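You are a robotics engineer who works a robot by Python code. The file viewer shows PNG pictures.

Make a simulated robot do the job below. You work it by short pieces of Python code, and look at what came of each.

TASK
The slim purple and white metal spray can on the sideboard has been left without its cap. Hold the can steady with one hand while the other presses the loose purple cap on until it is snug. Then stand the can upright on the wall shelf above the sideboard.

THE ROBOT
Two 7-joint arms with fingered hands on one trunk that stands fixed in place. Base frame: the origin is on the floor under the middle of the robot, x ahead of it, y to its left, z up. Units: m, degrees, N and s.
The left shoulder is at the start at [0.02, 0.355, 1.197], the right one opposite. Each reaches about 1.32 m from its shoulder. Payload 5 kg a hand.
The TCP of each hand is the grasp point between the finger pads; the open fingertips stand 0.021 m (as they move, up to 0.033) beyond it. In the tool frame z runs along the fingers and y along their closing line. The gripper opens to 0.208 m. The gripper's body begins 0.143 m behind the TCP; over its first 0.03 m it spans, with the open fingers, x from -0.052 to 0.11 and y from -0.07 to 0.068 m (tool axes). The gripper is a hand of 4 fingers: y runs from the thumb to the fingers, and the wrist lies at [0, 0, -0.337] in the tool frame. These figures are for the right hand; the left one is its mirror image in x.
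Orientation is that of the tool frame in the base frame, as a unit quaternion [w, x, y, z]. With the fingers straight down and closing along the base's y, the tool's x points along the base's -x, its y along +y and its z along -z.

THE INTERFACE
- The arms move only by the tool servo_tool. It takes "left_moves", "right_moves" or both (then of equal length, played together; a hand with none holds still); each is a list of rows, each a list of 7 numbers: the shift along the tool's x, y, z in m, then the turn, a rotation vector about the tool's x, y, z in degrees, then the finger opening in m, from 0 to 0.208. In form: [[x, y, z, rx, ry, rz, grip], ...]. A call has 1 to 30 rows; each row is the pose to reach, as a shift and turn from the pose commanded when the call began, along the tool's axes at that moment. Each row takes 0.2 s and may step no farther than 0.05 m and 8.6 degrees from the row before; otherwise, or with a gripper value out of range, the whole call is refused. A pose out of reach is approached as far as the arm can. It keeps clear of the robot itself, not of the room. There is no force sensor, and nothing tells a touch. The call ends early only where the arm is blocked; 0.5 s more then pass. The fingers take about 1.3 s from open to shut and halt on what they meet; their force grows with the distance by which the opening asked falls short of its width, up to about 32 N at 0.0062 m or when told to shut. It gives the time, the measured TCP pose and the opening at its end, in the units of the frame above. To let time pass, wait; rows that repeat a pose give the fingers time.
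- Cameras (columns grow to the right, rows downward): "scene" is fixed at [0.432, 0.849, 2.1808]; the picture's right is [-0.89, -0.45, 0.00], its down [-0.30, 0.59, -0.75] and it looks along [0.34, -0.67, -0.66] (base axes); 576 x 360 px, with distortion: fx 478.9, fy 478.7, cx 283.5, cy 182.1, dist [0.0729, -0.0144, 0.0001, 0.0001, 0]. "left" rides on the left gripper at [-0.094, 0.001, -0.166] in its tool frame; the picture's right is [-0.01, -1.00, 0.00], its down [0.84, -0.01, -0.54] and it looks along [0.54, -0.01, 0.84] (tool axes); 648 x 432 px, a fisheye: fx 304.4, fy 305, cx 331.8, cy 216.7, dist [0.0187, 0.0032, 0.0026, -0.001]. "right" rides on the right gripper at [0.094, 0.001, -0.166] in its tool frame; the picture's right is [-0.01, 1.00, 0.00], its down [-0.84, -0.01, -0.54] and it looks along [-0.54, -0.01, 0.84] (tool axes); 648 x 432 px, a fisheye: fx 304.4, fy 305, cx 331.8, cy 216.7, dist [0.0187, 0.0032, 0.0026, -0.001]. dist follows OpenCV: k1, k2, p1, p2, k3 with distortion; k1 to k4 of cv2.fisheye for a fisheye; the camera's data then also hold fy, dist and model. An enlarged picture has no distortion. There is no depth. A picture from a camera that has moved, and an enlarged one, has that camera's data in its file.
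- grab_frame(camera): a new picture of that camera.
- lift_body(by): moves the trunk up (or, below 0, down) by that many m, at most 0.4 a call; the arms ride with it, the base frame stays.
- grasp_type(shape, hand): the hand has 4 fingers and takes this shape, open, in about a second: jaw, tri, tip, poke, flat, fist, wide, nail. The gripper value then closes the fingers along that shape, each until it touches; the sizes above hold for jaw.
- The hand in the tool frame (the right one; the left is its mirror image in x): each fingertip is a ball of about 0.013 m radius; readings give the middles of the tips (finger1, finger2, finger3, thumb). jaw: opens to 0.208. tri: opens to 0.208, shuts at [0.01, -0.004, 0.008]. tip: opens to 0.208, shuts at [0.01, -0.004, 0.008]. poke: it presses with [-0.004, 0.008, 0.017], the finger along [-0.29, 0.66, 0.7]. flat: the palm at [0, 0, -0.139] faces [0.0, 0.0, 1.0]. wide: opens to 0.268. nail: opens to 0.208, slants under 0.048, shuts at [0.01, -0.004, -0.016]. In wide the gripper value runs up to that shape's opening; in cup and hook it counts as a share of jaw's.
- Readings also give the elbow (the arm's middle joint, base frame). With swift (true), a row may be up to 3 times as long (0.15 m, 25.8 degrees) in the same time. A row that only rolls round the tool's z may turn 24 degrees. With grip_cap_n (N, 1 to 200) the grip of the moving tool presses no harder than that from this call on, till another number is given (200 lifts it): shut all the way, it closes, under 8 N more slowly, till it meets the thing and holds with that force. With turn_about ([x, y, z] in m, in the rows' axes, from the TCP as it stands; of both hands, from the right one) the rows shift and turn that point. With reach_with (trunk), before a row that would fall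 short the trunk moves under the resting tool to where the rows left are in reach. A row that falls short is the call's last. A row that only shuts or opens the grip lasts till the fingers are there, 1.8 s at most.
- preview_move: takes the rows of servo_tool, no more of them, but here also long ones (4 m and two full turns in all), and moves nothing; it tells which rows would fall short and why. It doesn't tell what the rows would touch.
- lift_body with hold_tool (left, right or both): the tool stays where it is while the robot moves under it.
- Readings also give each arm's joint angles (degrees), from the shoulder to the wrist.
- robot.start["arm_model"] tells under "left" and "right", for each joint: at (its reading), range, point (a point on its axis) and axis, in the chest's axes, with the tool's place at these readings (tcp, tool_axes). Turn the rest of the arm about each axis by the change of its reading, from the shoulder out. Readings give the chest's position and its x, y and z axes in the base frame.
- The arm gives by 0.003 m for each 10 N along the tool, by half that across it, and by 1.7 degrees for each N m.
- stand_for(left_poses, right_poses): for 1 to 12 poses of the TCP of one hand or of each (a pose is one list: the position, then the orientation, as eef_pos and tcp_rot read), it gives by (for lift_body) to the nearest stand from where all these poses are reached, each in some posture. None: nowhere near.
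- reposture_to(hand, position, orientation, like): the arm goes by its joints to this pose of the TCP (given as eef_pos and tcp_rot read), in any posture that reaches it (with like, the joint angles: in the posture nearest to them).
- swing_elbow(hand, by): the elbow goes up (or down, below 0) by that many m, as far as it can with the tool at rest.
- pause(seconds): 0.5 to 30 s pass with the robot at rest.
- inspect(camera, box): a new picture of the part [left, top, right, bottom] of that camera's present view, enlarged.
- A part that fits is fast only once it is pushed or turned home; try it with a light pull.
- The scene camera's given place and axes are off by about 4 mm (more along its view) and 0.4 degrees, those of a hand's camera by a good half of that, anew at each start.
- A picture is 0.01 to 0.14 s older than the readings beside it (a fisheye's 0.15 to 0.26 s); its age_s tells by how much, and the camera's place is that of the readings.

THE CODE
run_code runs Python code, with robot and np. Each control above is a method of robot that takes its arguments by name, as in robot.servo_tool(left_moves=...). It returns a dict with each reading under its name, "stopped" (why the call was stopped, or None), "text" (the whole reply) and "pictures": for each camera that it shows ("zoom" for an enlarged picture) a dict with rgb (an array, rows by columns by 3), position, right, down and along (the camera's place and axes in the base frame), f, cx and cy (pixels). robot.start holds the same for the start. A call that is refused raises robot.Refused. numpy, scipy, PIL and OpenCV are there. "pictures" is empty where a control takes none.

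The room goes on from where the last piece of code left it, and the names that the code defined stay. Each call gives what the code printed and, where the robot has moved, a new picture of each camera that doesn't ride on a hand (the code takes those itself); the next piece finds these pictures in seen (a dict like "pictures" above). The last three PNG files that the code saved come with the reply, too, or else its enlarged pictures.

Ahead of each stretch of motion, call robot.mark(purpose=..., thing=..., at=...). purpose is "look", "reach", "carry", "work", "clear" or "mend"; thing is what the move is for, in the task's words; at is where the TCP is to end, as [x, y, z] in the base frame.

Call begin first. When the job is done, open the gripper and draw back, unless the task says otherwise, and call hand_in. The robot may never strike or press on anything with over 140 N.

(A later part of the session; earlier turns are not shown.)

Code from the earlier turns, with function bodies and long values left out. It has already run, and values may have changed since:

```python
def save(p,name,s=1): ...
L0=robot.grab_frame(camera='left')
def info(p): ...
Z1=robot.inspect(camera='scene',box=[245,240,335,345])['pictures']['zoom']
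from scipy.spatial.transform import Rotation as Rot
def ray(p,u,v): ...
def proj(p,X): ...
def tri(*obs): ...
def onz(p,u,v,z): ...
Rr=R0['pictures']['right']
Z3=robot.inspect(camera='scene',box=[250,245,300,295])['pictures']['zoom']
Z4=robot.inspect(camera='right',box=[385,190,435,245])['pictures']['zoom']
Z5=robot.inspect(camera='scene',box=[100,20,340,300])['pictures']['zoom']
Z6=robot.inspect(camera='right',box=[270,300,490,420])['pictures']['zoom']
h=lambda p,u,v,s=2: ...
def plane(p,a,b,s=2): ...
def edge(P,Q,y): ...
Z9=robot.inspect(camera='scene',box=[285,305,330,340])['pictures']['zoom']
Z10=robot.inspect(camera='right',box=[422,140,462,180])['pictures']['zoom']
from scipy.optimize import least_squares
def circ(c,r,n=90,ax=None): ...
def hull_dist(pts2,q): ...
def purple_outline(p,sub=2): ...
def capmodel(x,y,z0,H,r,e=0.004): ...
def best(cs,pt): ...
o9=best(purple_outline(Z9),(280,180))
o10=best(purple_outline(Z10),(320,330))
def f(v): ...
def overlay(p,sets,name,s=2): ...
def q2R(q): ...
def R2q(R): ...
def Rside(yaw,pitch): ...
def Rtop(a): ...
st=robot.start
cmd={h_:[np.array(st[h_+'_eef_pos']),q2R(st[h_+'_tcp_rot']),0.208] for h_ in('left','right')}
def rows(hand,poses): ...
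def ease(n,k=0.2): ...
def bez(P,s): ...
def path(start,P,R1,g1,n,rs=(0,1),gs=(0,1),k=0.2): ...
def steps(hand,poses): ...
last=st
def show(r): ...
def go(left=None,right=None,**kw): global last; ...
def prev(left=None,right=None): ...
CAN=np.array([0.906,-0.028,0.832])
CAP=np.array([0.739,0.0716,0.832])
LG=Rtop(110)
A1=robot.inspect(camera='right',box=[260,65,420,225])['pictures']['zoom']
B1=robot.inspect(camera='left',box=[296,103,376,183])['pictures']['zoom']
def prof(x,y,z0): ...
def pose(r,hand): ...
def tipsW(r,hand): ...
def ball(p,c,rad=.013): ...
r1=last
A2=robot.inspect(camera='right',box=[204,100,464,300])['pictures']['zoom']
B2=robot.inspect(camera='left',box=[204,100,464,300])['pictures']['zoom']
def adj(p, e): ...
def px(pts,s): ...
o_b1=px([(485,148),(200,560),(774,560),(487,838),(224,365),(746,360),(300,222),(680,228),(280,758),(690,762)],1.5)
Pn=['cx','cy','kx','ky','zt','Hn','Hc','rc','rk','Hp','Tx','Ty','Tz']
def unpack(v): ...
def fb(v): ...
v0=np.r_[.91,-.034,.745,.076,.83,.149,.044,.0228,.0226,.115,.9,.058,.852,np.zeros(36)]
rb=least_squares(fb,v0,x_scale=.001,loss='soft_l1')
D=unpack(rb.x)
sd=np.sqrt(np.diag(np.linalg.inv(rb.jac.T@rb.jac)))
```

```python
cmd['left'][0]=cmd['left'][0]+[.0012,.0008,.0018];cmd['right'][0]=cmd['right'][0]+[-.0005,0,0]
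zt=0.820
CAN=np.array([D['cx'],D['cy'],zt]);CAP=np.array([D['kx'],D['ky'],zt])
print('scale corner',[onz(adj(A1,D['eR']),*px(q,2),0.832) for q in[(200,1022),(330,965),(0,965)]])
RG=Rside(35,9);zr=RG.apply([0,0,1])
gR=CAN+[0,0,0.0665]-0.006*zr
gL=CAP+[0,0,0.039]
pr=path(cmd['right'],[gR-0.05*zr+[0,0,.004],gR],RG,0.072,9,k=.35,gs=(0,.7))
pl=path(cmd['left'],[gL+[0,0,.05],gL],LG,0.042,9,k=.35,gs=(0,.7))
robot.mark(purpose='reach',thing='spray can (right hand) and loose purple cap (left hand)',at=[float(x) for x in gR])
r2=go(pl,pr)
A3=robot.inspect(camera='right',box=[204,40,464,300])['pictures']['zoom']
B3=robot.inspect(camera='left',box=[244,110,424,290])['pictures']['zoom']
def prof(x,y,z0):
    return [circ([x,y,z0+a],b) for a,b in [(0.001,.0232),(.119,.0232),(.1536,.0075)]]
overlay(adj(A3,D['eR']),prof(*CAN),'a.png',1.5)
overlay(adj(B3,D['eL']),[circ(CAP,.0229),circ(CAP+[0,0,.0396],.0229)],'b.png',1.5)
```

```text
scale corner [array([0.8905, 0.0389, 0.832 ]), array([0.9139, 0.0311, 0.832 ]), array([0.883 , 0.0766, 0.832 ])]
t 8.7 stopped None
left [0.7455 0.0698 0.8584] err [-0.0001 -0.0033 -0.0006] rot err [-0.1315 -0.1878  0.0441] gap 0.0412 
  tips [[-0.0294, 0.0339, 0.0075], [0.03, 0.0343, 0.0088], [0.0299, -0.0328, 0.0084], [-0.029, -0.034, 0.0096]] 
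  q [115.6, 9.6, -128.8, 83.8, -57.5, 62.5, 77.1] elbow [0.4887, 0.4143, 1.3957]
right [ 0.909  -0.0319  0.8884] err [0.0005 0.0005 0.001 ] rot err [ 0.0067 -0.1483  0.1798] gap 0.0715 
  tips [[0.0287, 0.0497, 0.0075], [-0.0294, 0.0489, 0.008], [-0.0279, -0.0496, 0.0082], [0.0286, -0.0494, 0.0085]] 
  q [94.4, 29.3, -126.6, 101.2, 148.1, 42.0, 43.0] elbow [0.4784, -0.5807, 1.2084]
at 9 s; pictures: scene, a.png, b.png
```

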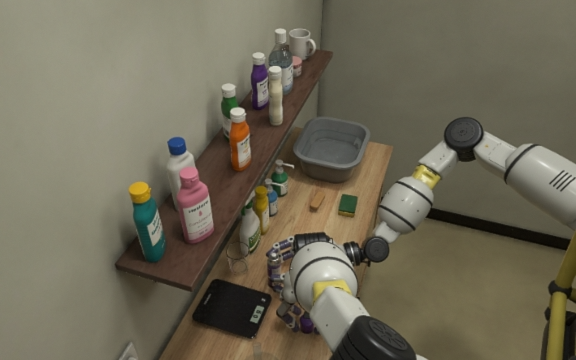

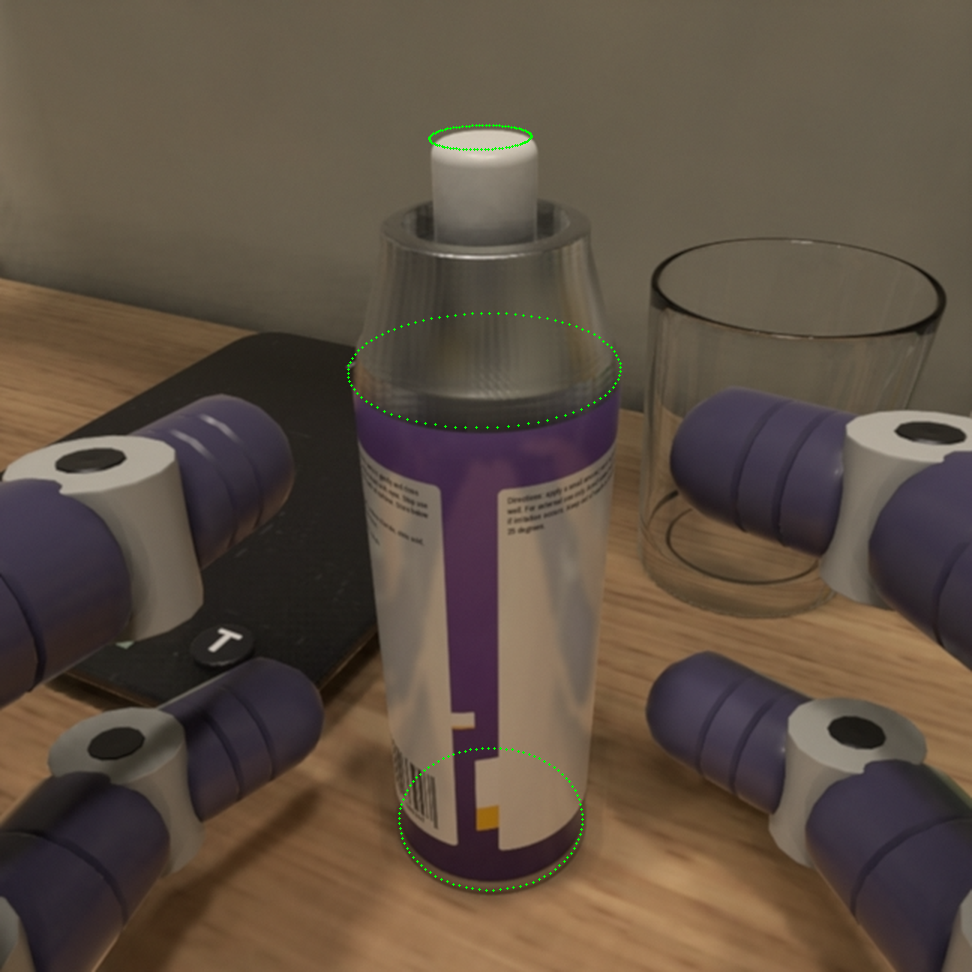

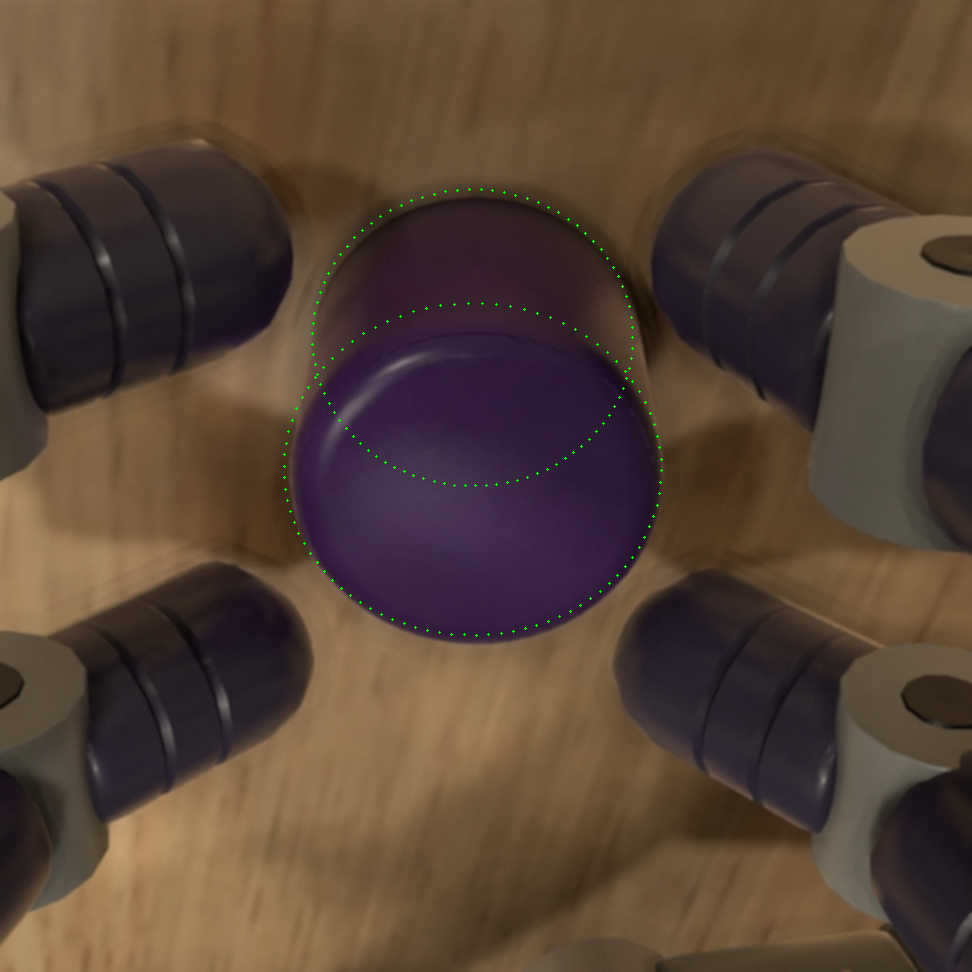

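```python
robot.mark(purpose='reach',thing='spray can (right hand) and loose purple cap (left hand)',at=[float(x) for x in gR])
pr=[(gR,RG,g) for g in(0.060,0.050,0.043,0.036,0.03)]
pl=[(gL,LG,g) for g in(0.032,0.023,0.016,0.008,0.0)]
r3=go(pl,pr,grip_cap_n=20)
A4=robot.inspect(camera='right',box=[204,40,464,300])['pictures']['zoom']
B4=robot.inspect(camera='left',box=[244,110,424,290])['pictures']['zoom']
overlay(adj(A4,D['eR']),prof(*CAN),'a.png',1.5)
overlay(adj(B4,D['eL']),[circ(CAP,.0229),circ(CAP+[0,0,.0396],.0229)],'b.png',1.5)
```

```text
t 10.4 stopped None
left [0.7454 0.0698 0.8587] err [-0.0002 -0.0033 -0.0003] rot err [-0.1315 -0.1878  0.0441] gap 0.0181 
  tips [[-0.0289, 0.0138, 0.0054], [0.0284, 0.0096, 0.0028], [0.0293, -0.0158, 0.0052], [-0.0295, -0.0119, 0.0038]] 
  q [115.6, 9.6, -128.8, 83.8, -57.5, 62.5, 77.1] elbow [0.4887, 0.4143, 1.3957]
right [ 0.9087 -0.0317  0.8886] err [0.0002 0.0007 0.0012] rot err [-0.1129 -0.0165  0.259 ] gap 0.0463 
  tips [[0.0281, 0.0333, 0.0077], [-0.0286, 0.0329, 0.0078], [-0.0287, -0.0341, 0.0072], [0.029, -0.0331, 0.0076]] 
  q [94.4, 29.3, -126.6, 101.2, 148.2, 42.0, 42.9] elbow [0.4784, -0.5807, 1.2084]
at 10 s; pictures: scene, a.png, b.png
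```

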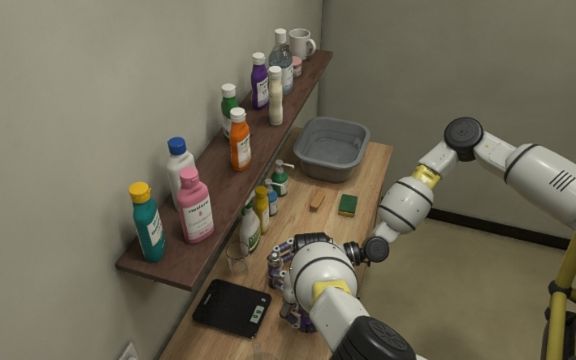

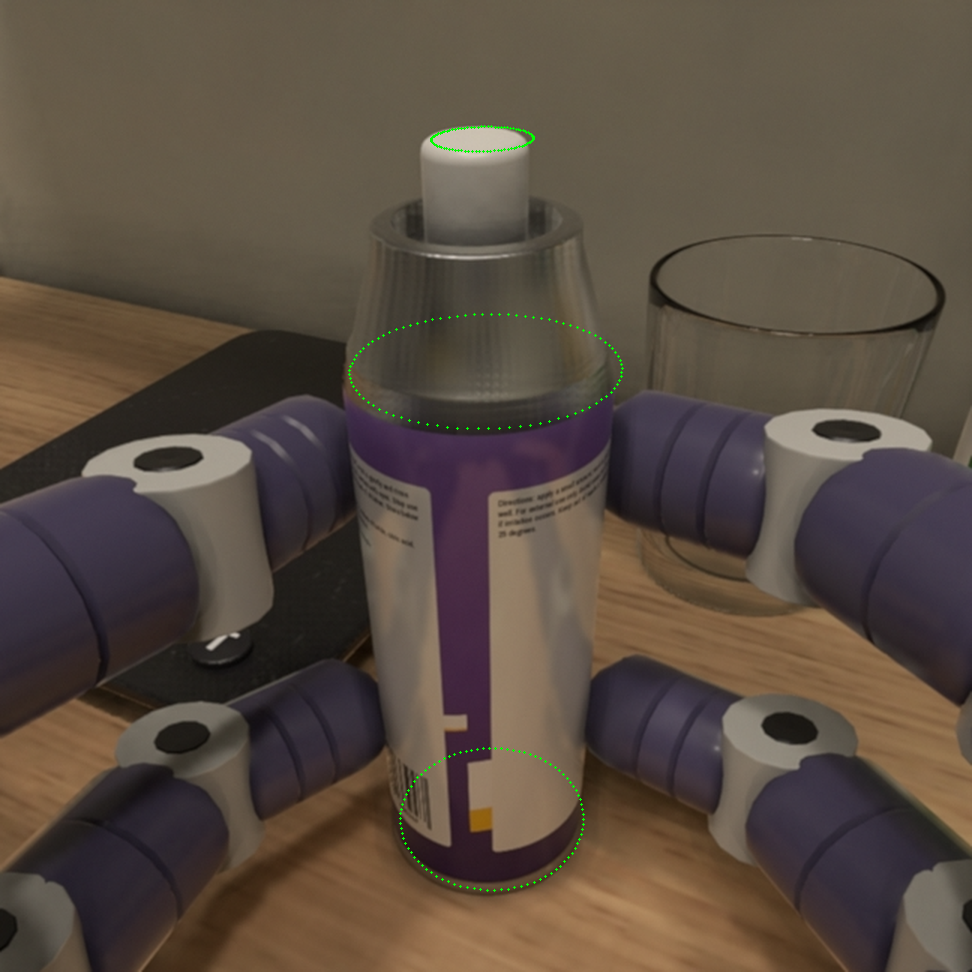

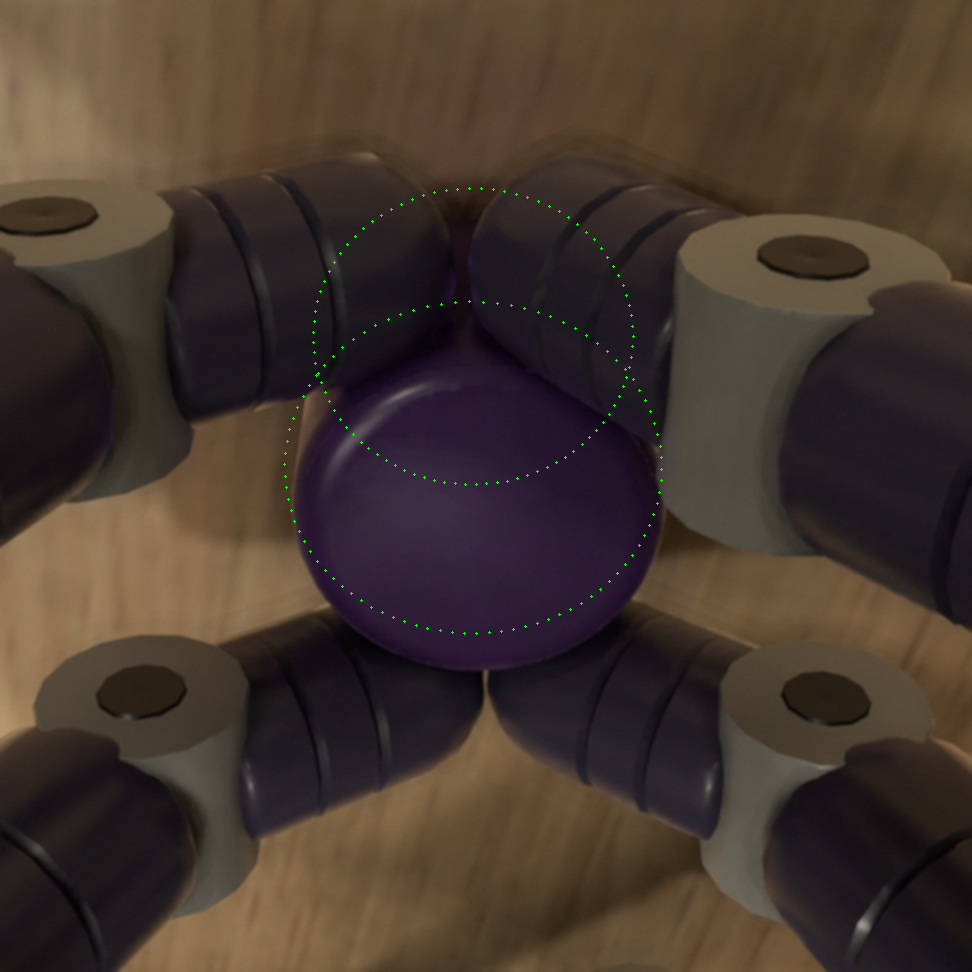

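```python
S4=robot.inspect(camera='scene',box=[270,295,330,345])['pictures']['zoom']
Rf=robot.grab_frame(camera='right')['pictures']['right']
B5=robot.inspect(camera='left',box=[284,135,384,245])['pictures']['zoom']
def bright(p,g=0.6):
    q=dict(p);q['rgb']=(255*(np.asarray(p['rgb'])/255.)**g).astype(np.uint8);return q
overlay(bright(adj(S4,D['eS']),.7),[circ(CAP,.0229,40),circ(CAP+[0,0,.0396],.0229,40)],'a.png',2)
save(Rf,'b.png',2);save(bright(B5),'c.png',1.5)
```

```text
at 10 s; pictures: a.png, b.png, c.png
```

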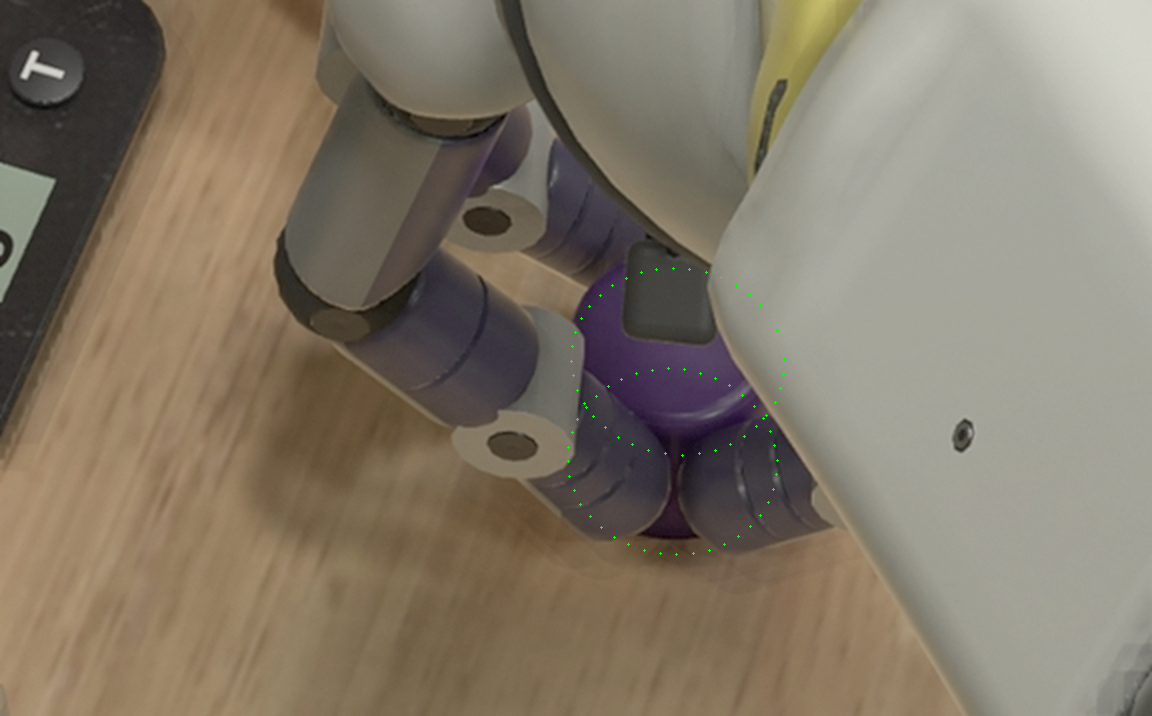

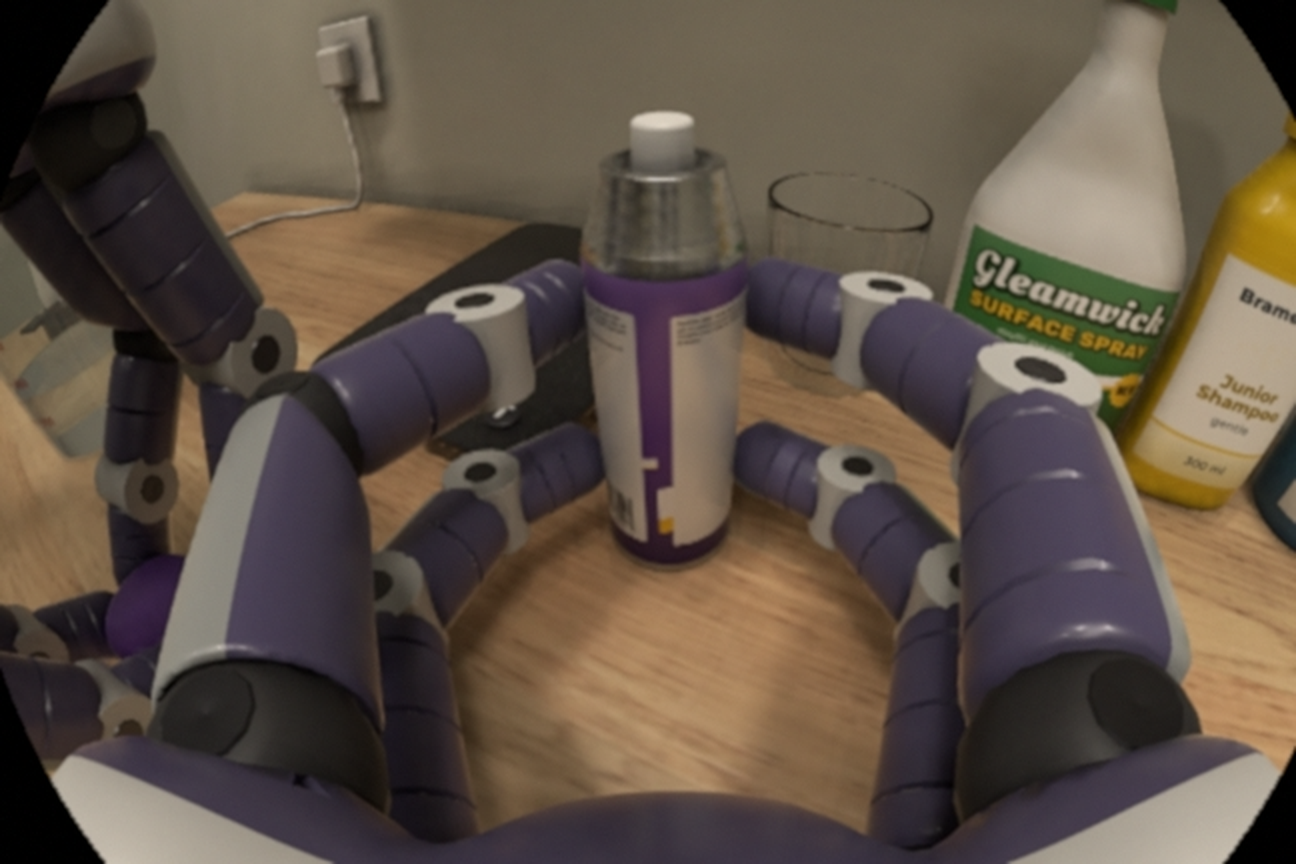

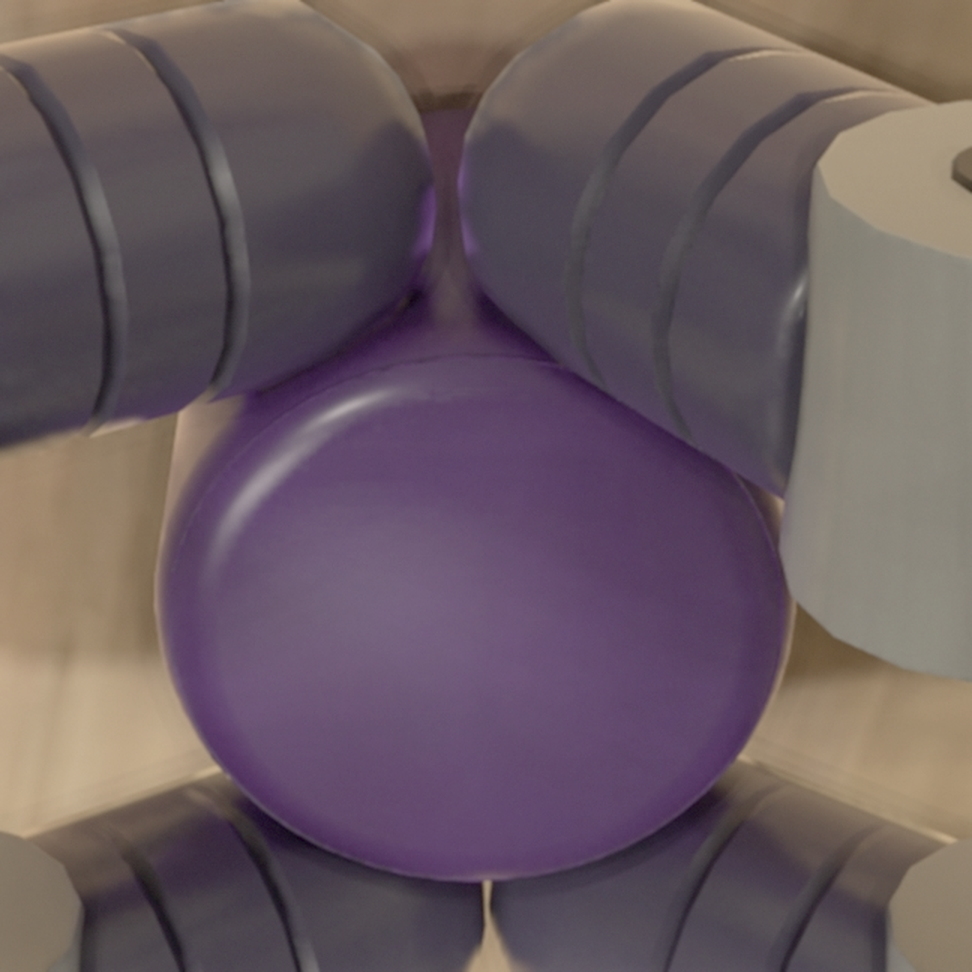

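```python
Sc=lambda p:adj(p,D['eS']);Rc0=lambda p:adj(p,D['eR']+D['nR0'])
P=plane(Rc0(Z6),(0,510),(1105,414));Q=plane(Sc(Z5),(503,678),(863,82))
print('front edge',edge(P,Q,0.3),edge(P,Q,-0.035),edge(P,Q,-0.3))
P=plane(Rc0(Z6),(0,738),(1030,665));Q=plane(Sc(Z5),(310,622),(650,186))
print('back edge',edge(P,Q,0.3),edge(P,Q,-0.3))
dW=np.array([-0.068,-0.004,0]);wR=gR+dW;CANW=CAN+dW
hovL=np.array([CANW[0],CANW[1],1.021])
n=16
pl=path(cmd['left'],[[gL[0],gL[1],1.02],[0.77,0.046,1.04],hovL],LG,0.0,n,k=.3)
pr=[(gR,RG,0.03)]*3+path(cmd['right'],[gR+[0,0,.012],wR+[0,0,.012],wR],RG,0.03,n-5,k=.4)+[(wR,RG,.03)]*2
print(steps('left',pl),steps('right',pr))
robot.mark(purpose='carry',thing='loose purple cap to the spray can, drawn clear of the shelf overhang',at=[float(x) for x in hovL])
r4=go(pl,pr)
A5=robot.inspect(camera='right',box=[244,0,424,180])['pictures']['zoom']
Lf=robot.grab_frame(camera='left')['pictures']['left']
B6=robot.inspect(camera='left',box=[244,70,424,250])['pictures']['zoom']
save(bright(A5,.7),'a.png',2);save(Lf,'b.png',2);save(bright(B6,.7),'c.png',1.5)
```

```text
front edge [0.9205 0.3    1.2867] [ 0.9608 -0.035   1.2886] [ 0.9928 -0.3     1.2902]
back edge [1.1147 0.3    1.2915] [ 1.1865 -0.3     1.2929]
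(np.float64(0.022895230860721125), np.float64(0.0)) (np.float64(0.01015340342057961), np.float64(0.0))
t 14.1 stopped None
left [ 0.8463 -0.034   1.0213] err [ 0.0009 -0.001   0.0003] rot err [-0.2254 -0.1221  0.0441] gap 0.0 
  tips [[-0.0288, 0.0105, 0.0067], [0.0287, 0.0086, 0.0079], [0.0294, -0.0084, 0.0076], [-0.0287, -0.0097, 0.0074]] 
  q [113.9, -5.9, -121.9, 47.0, -49.3, 83.9, 63.8] elbow [0.49, 0.2708, 1.3822]
right [ 0.8417 -0.037   0.8889] err [ 0.0012 -0.0006  0.0015] rot err [0.0412 0.032  0.2469] gap 0.0463 
  tips [[0.0281, 0.0333, 0.0077], [-0.0286, 0.0329, 0.0078], [-0.0287, -0.0341, 0.0072], [0.03, -0.0329, 0.0067]] 
  q [95.2, 31.9, -128.3, 110.7, 149.7, 48.5, 39.0] elbow [0.4702, -0.6011, 1.2122]
at 14 s; pictures: scene, a.png, b.png, c.png
```

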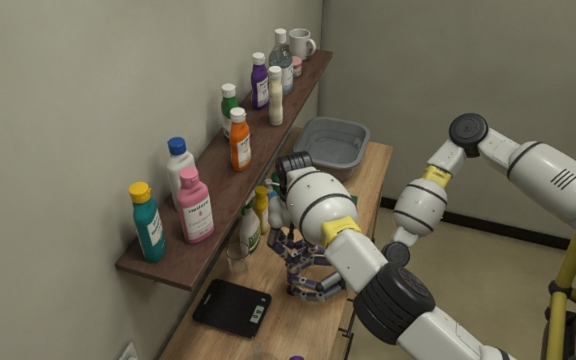

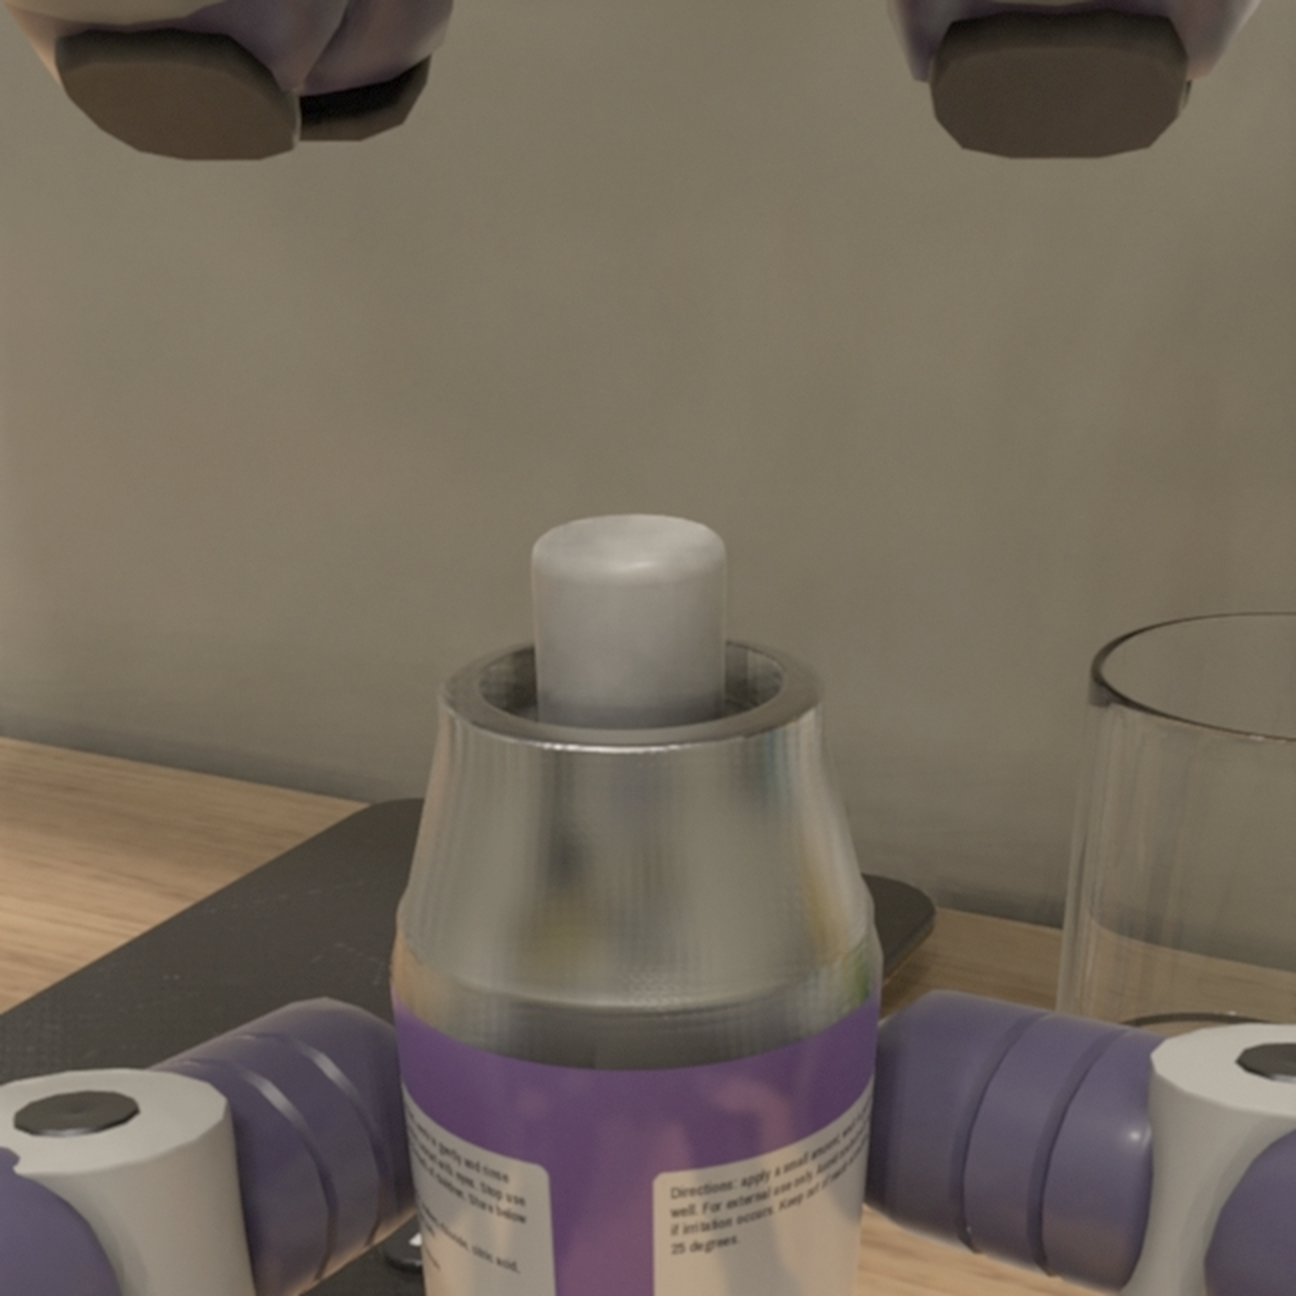

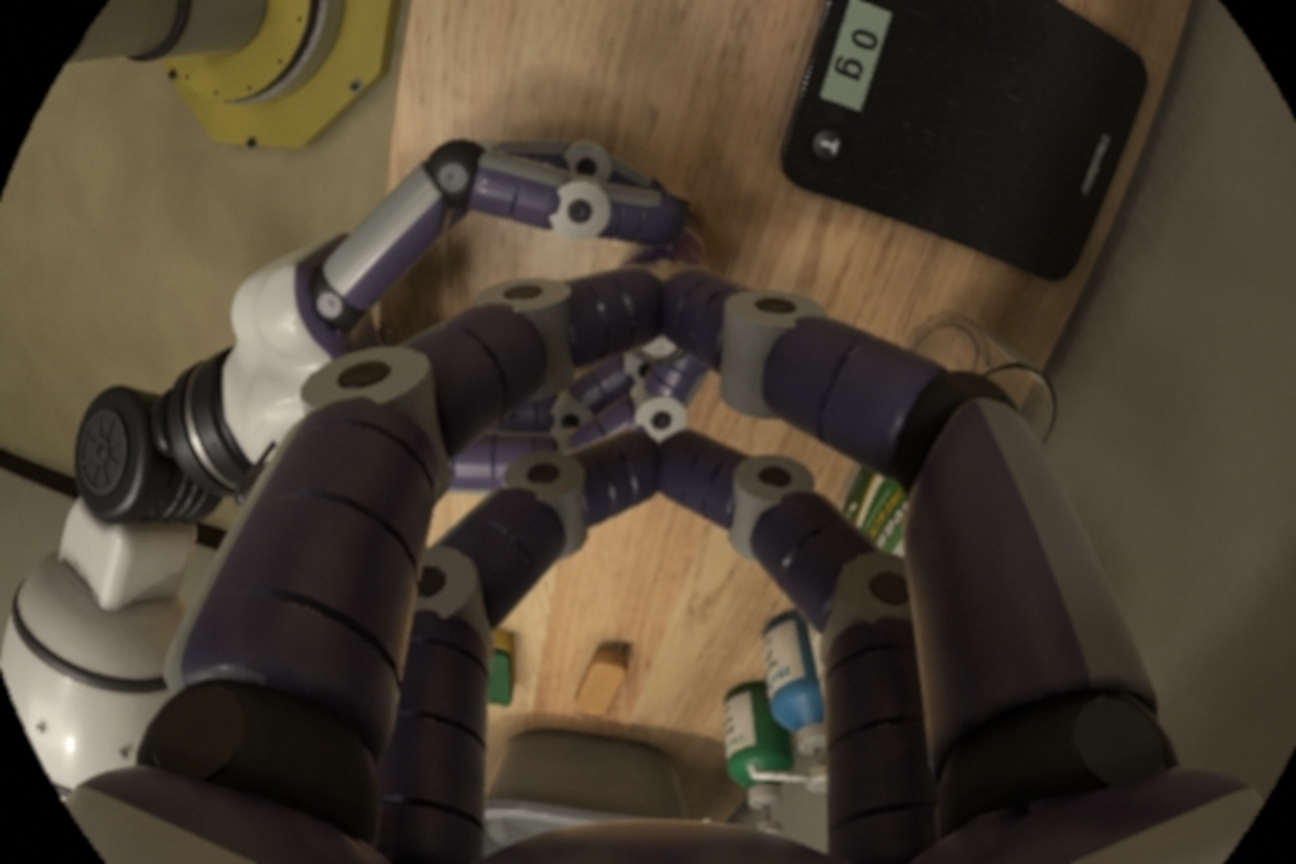

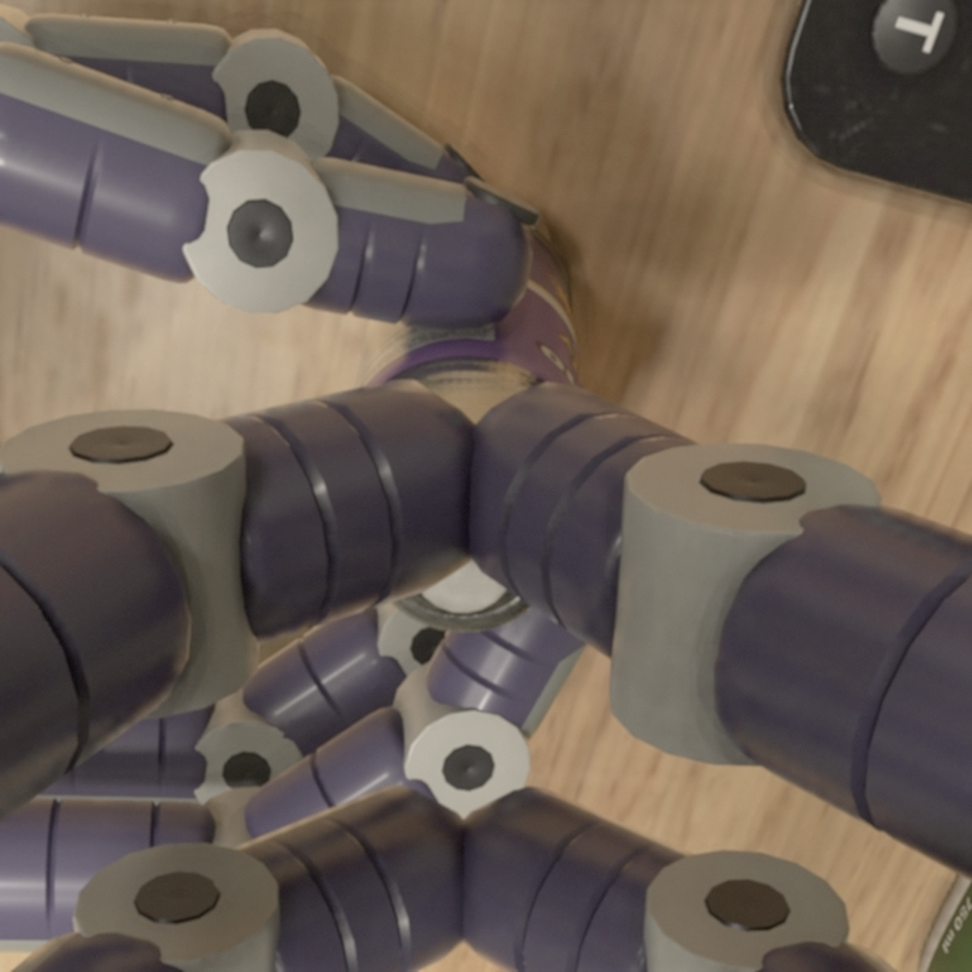

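```python
S5=robot.inspect(camera='scene',box=[245,310,345,360])['pictures']['zoom']
Rf=robot.grab_frame(camera='right')['pictures']['right']
B7=robot.inspect(camera='left',box=[200,0,440,100])['pictures']['zoom']
print(info(S5))
save(S5,'a.png',2);save(Rf,'b.png',2);save(B7,'c.png',1.5)
print(onz(Sc(seen['scene']),297,358,0.85))
```

```text
{'position': [0.432, 0.849, 2.1808], 'right': [-0.8934, -0.4493, 0.0], 'down': [-0.2982, 0.593, -0.748], 'along': [0.336, -0.6683, -0.6637], 'f': 2775.7, 'cx': 221.7, 'cy': -692.4, 'age_s': 0.082}
[0.7221 0.1947 0.85  ]
at 14 s; pictures: a.png, b.png, c.png
```

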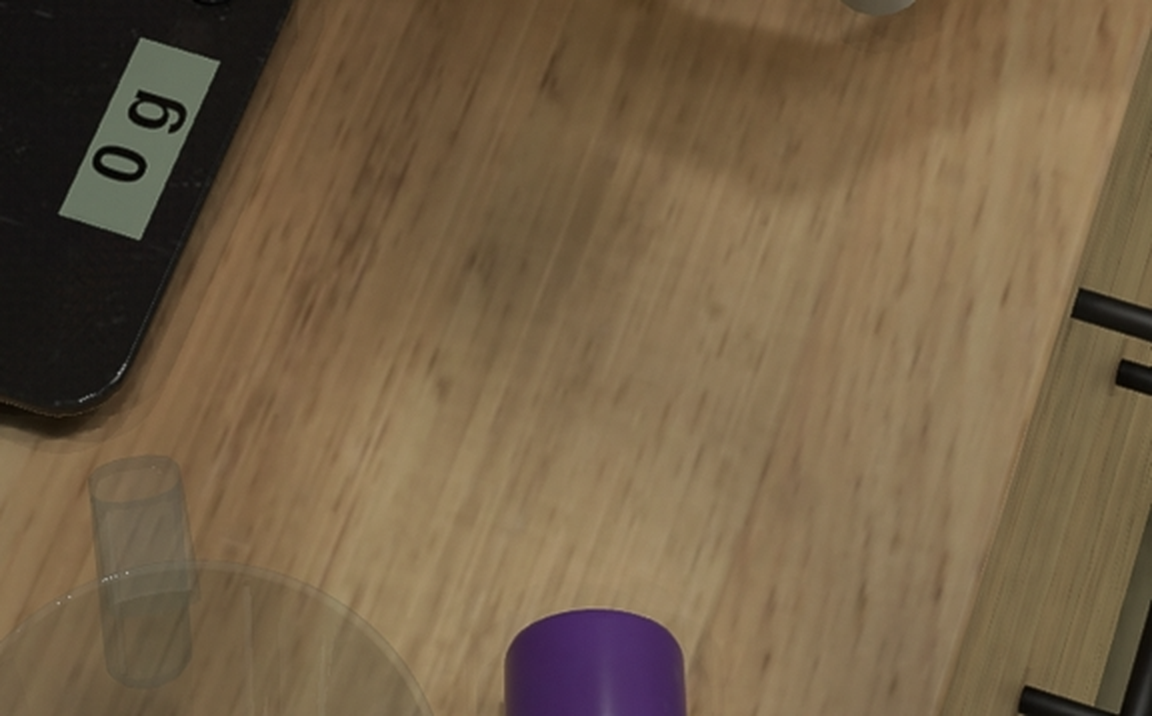

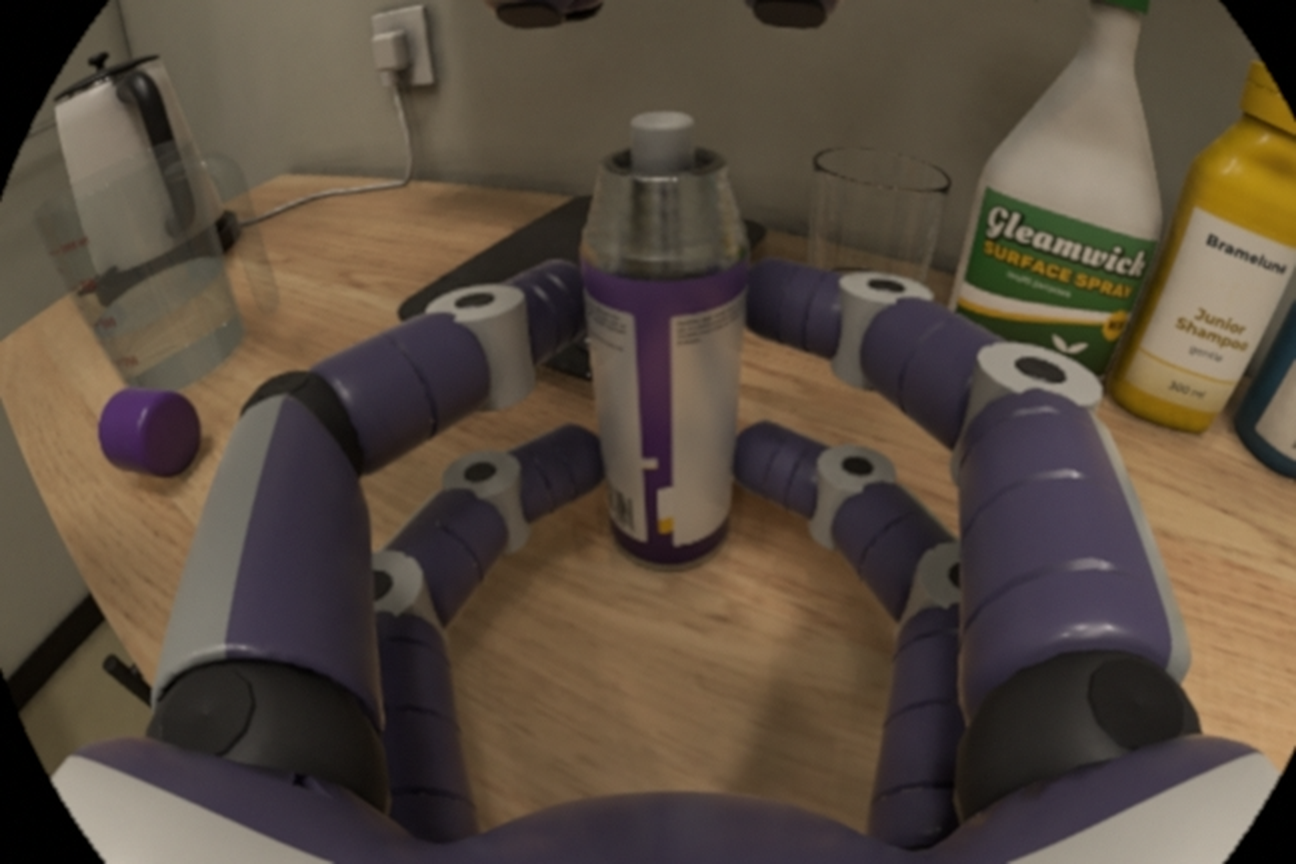

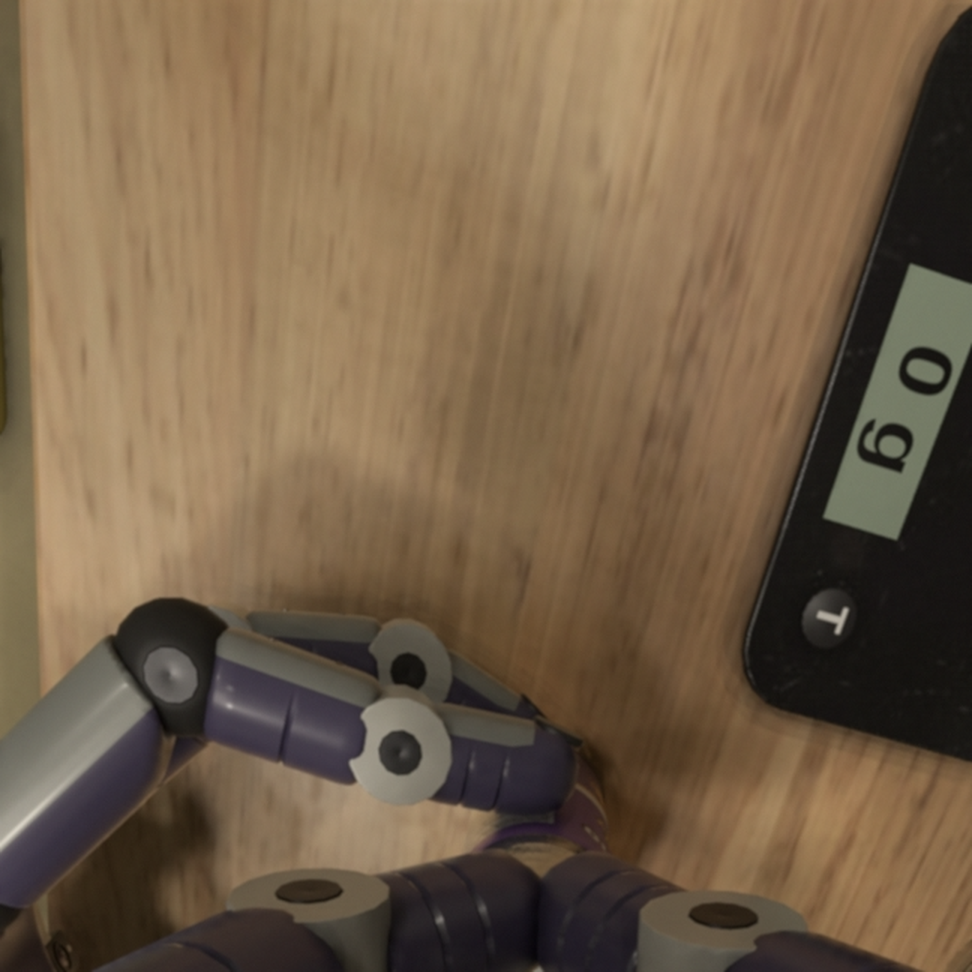

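```python
A6=robot.inspect(camera='right',box=[40,180,112,252])['pictures']['zoom']
A7=robot.inspect(camera='right',box=[5,15,165,255])['pictures']['zoom']
print(info(A6),info(A7))
save(bright(A6,.7),'a.png',1.5);save(bright(A7,.7),'b.png',2)
```

```text
{'position': [0.7202, -0.1243, 1.0066], 'right': [0.5729, -0.8195, -0.0134], 'down': [-0.55, -0.3724, -0.7476], 'along': [0.6076, 0.4357, -0.6641], 'f': 1270.1, 'cx': 1749.2, 'cy': 328.1, 'age_s': 0.173} {'position': [0.7202, -0.1243, 1.0066], 'right': [0.5729, -0.8195, -0.0134], 'down': [-0.55, -0.3724, -0.7476], 'along': [0.6076, 0.4357, -0.6641], 'f': 275.9, 'cx': 591.6, 'cy': 591.6, 'age_s': 0.173}
at 14 s; pictures: a.png, b.png
```

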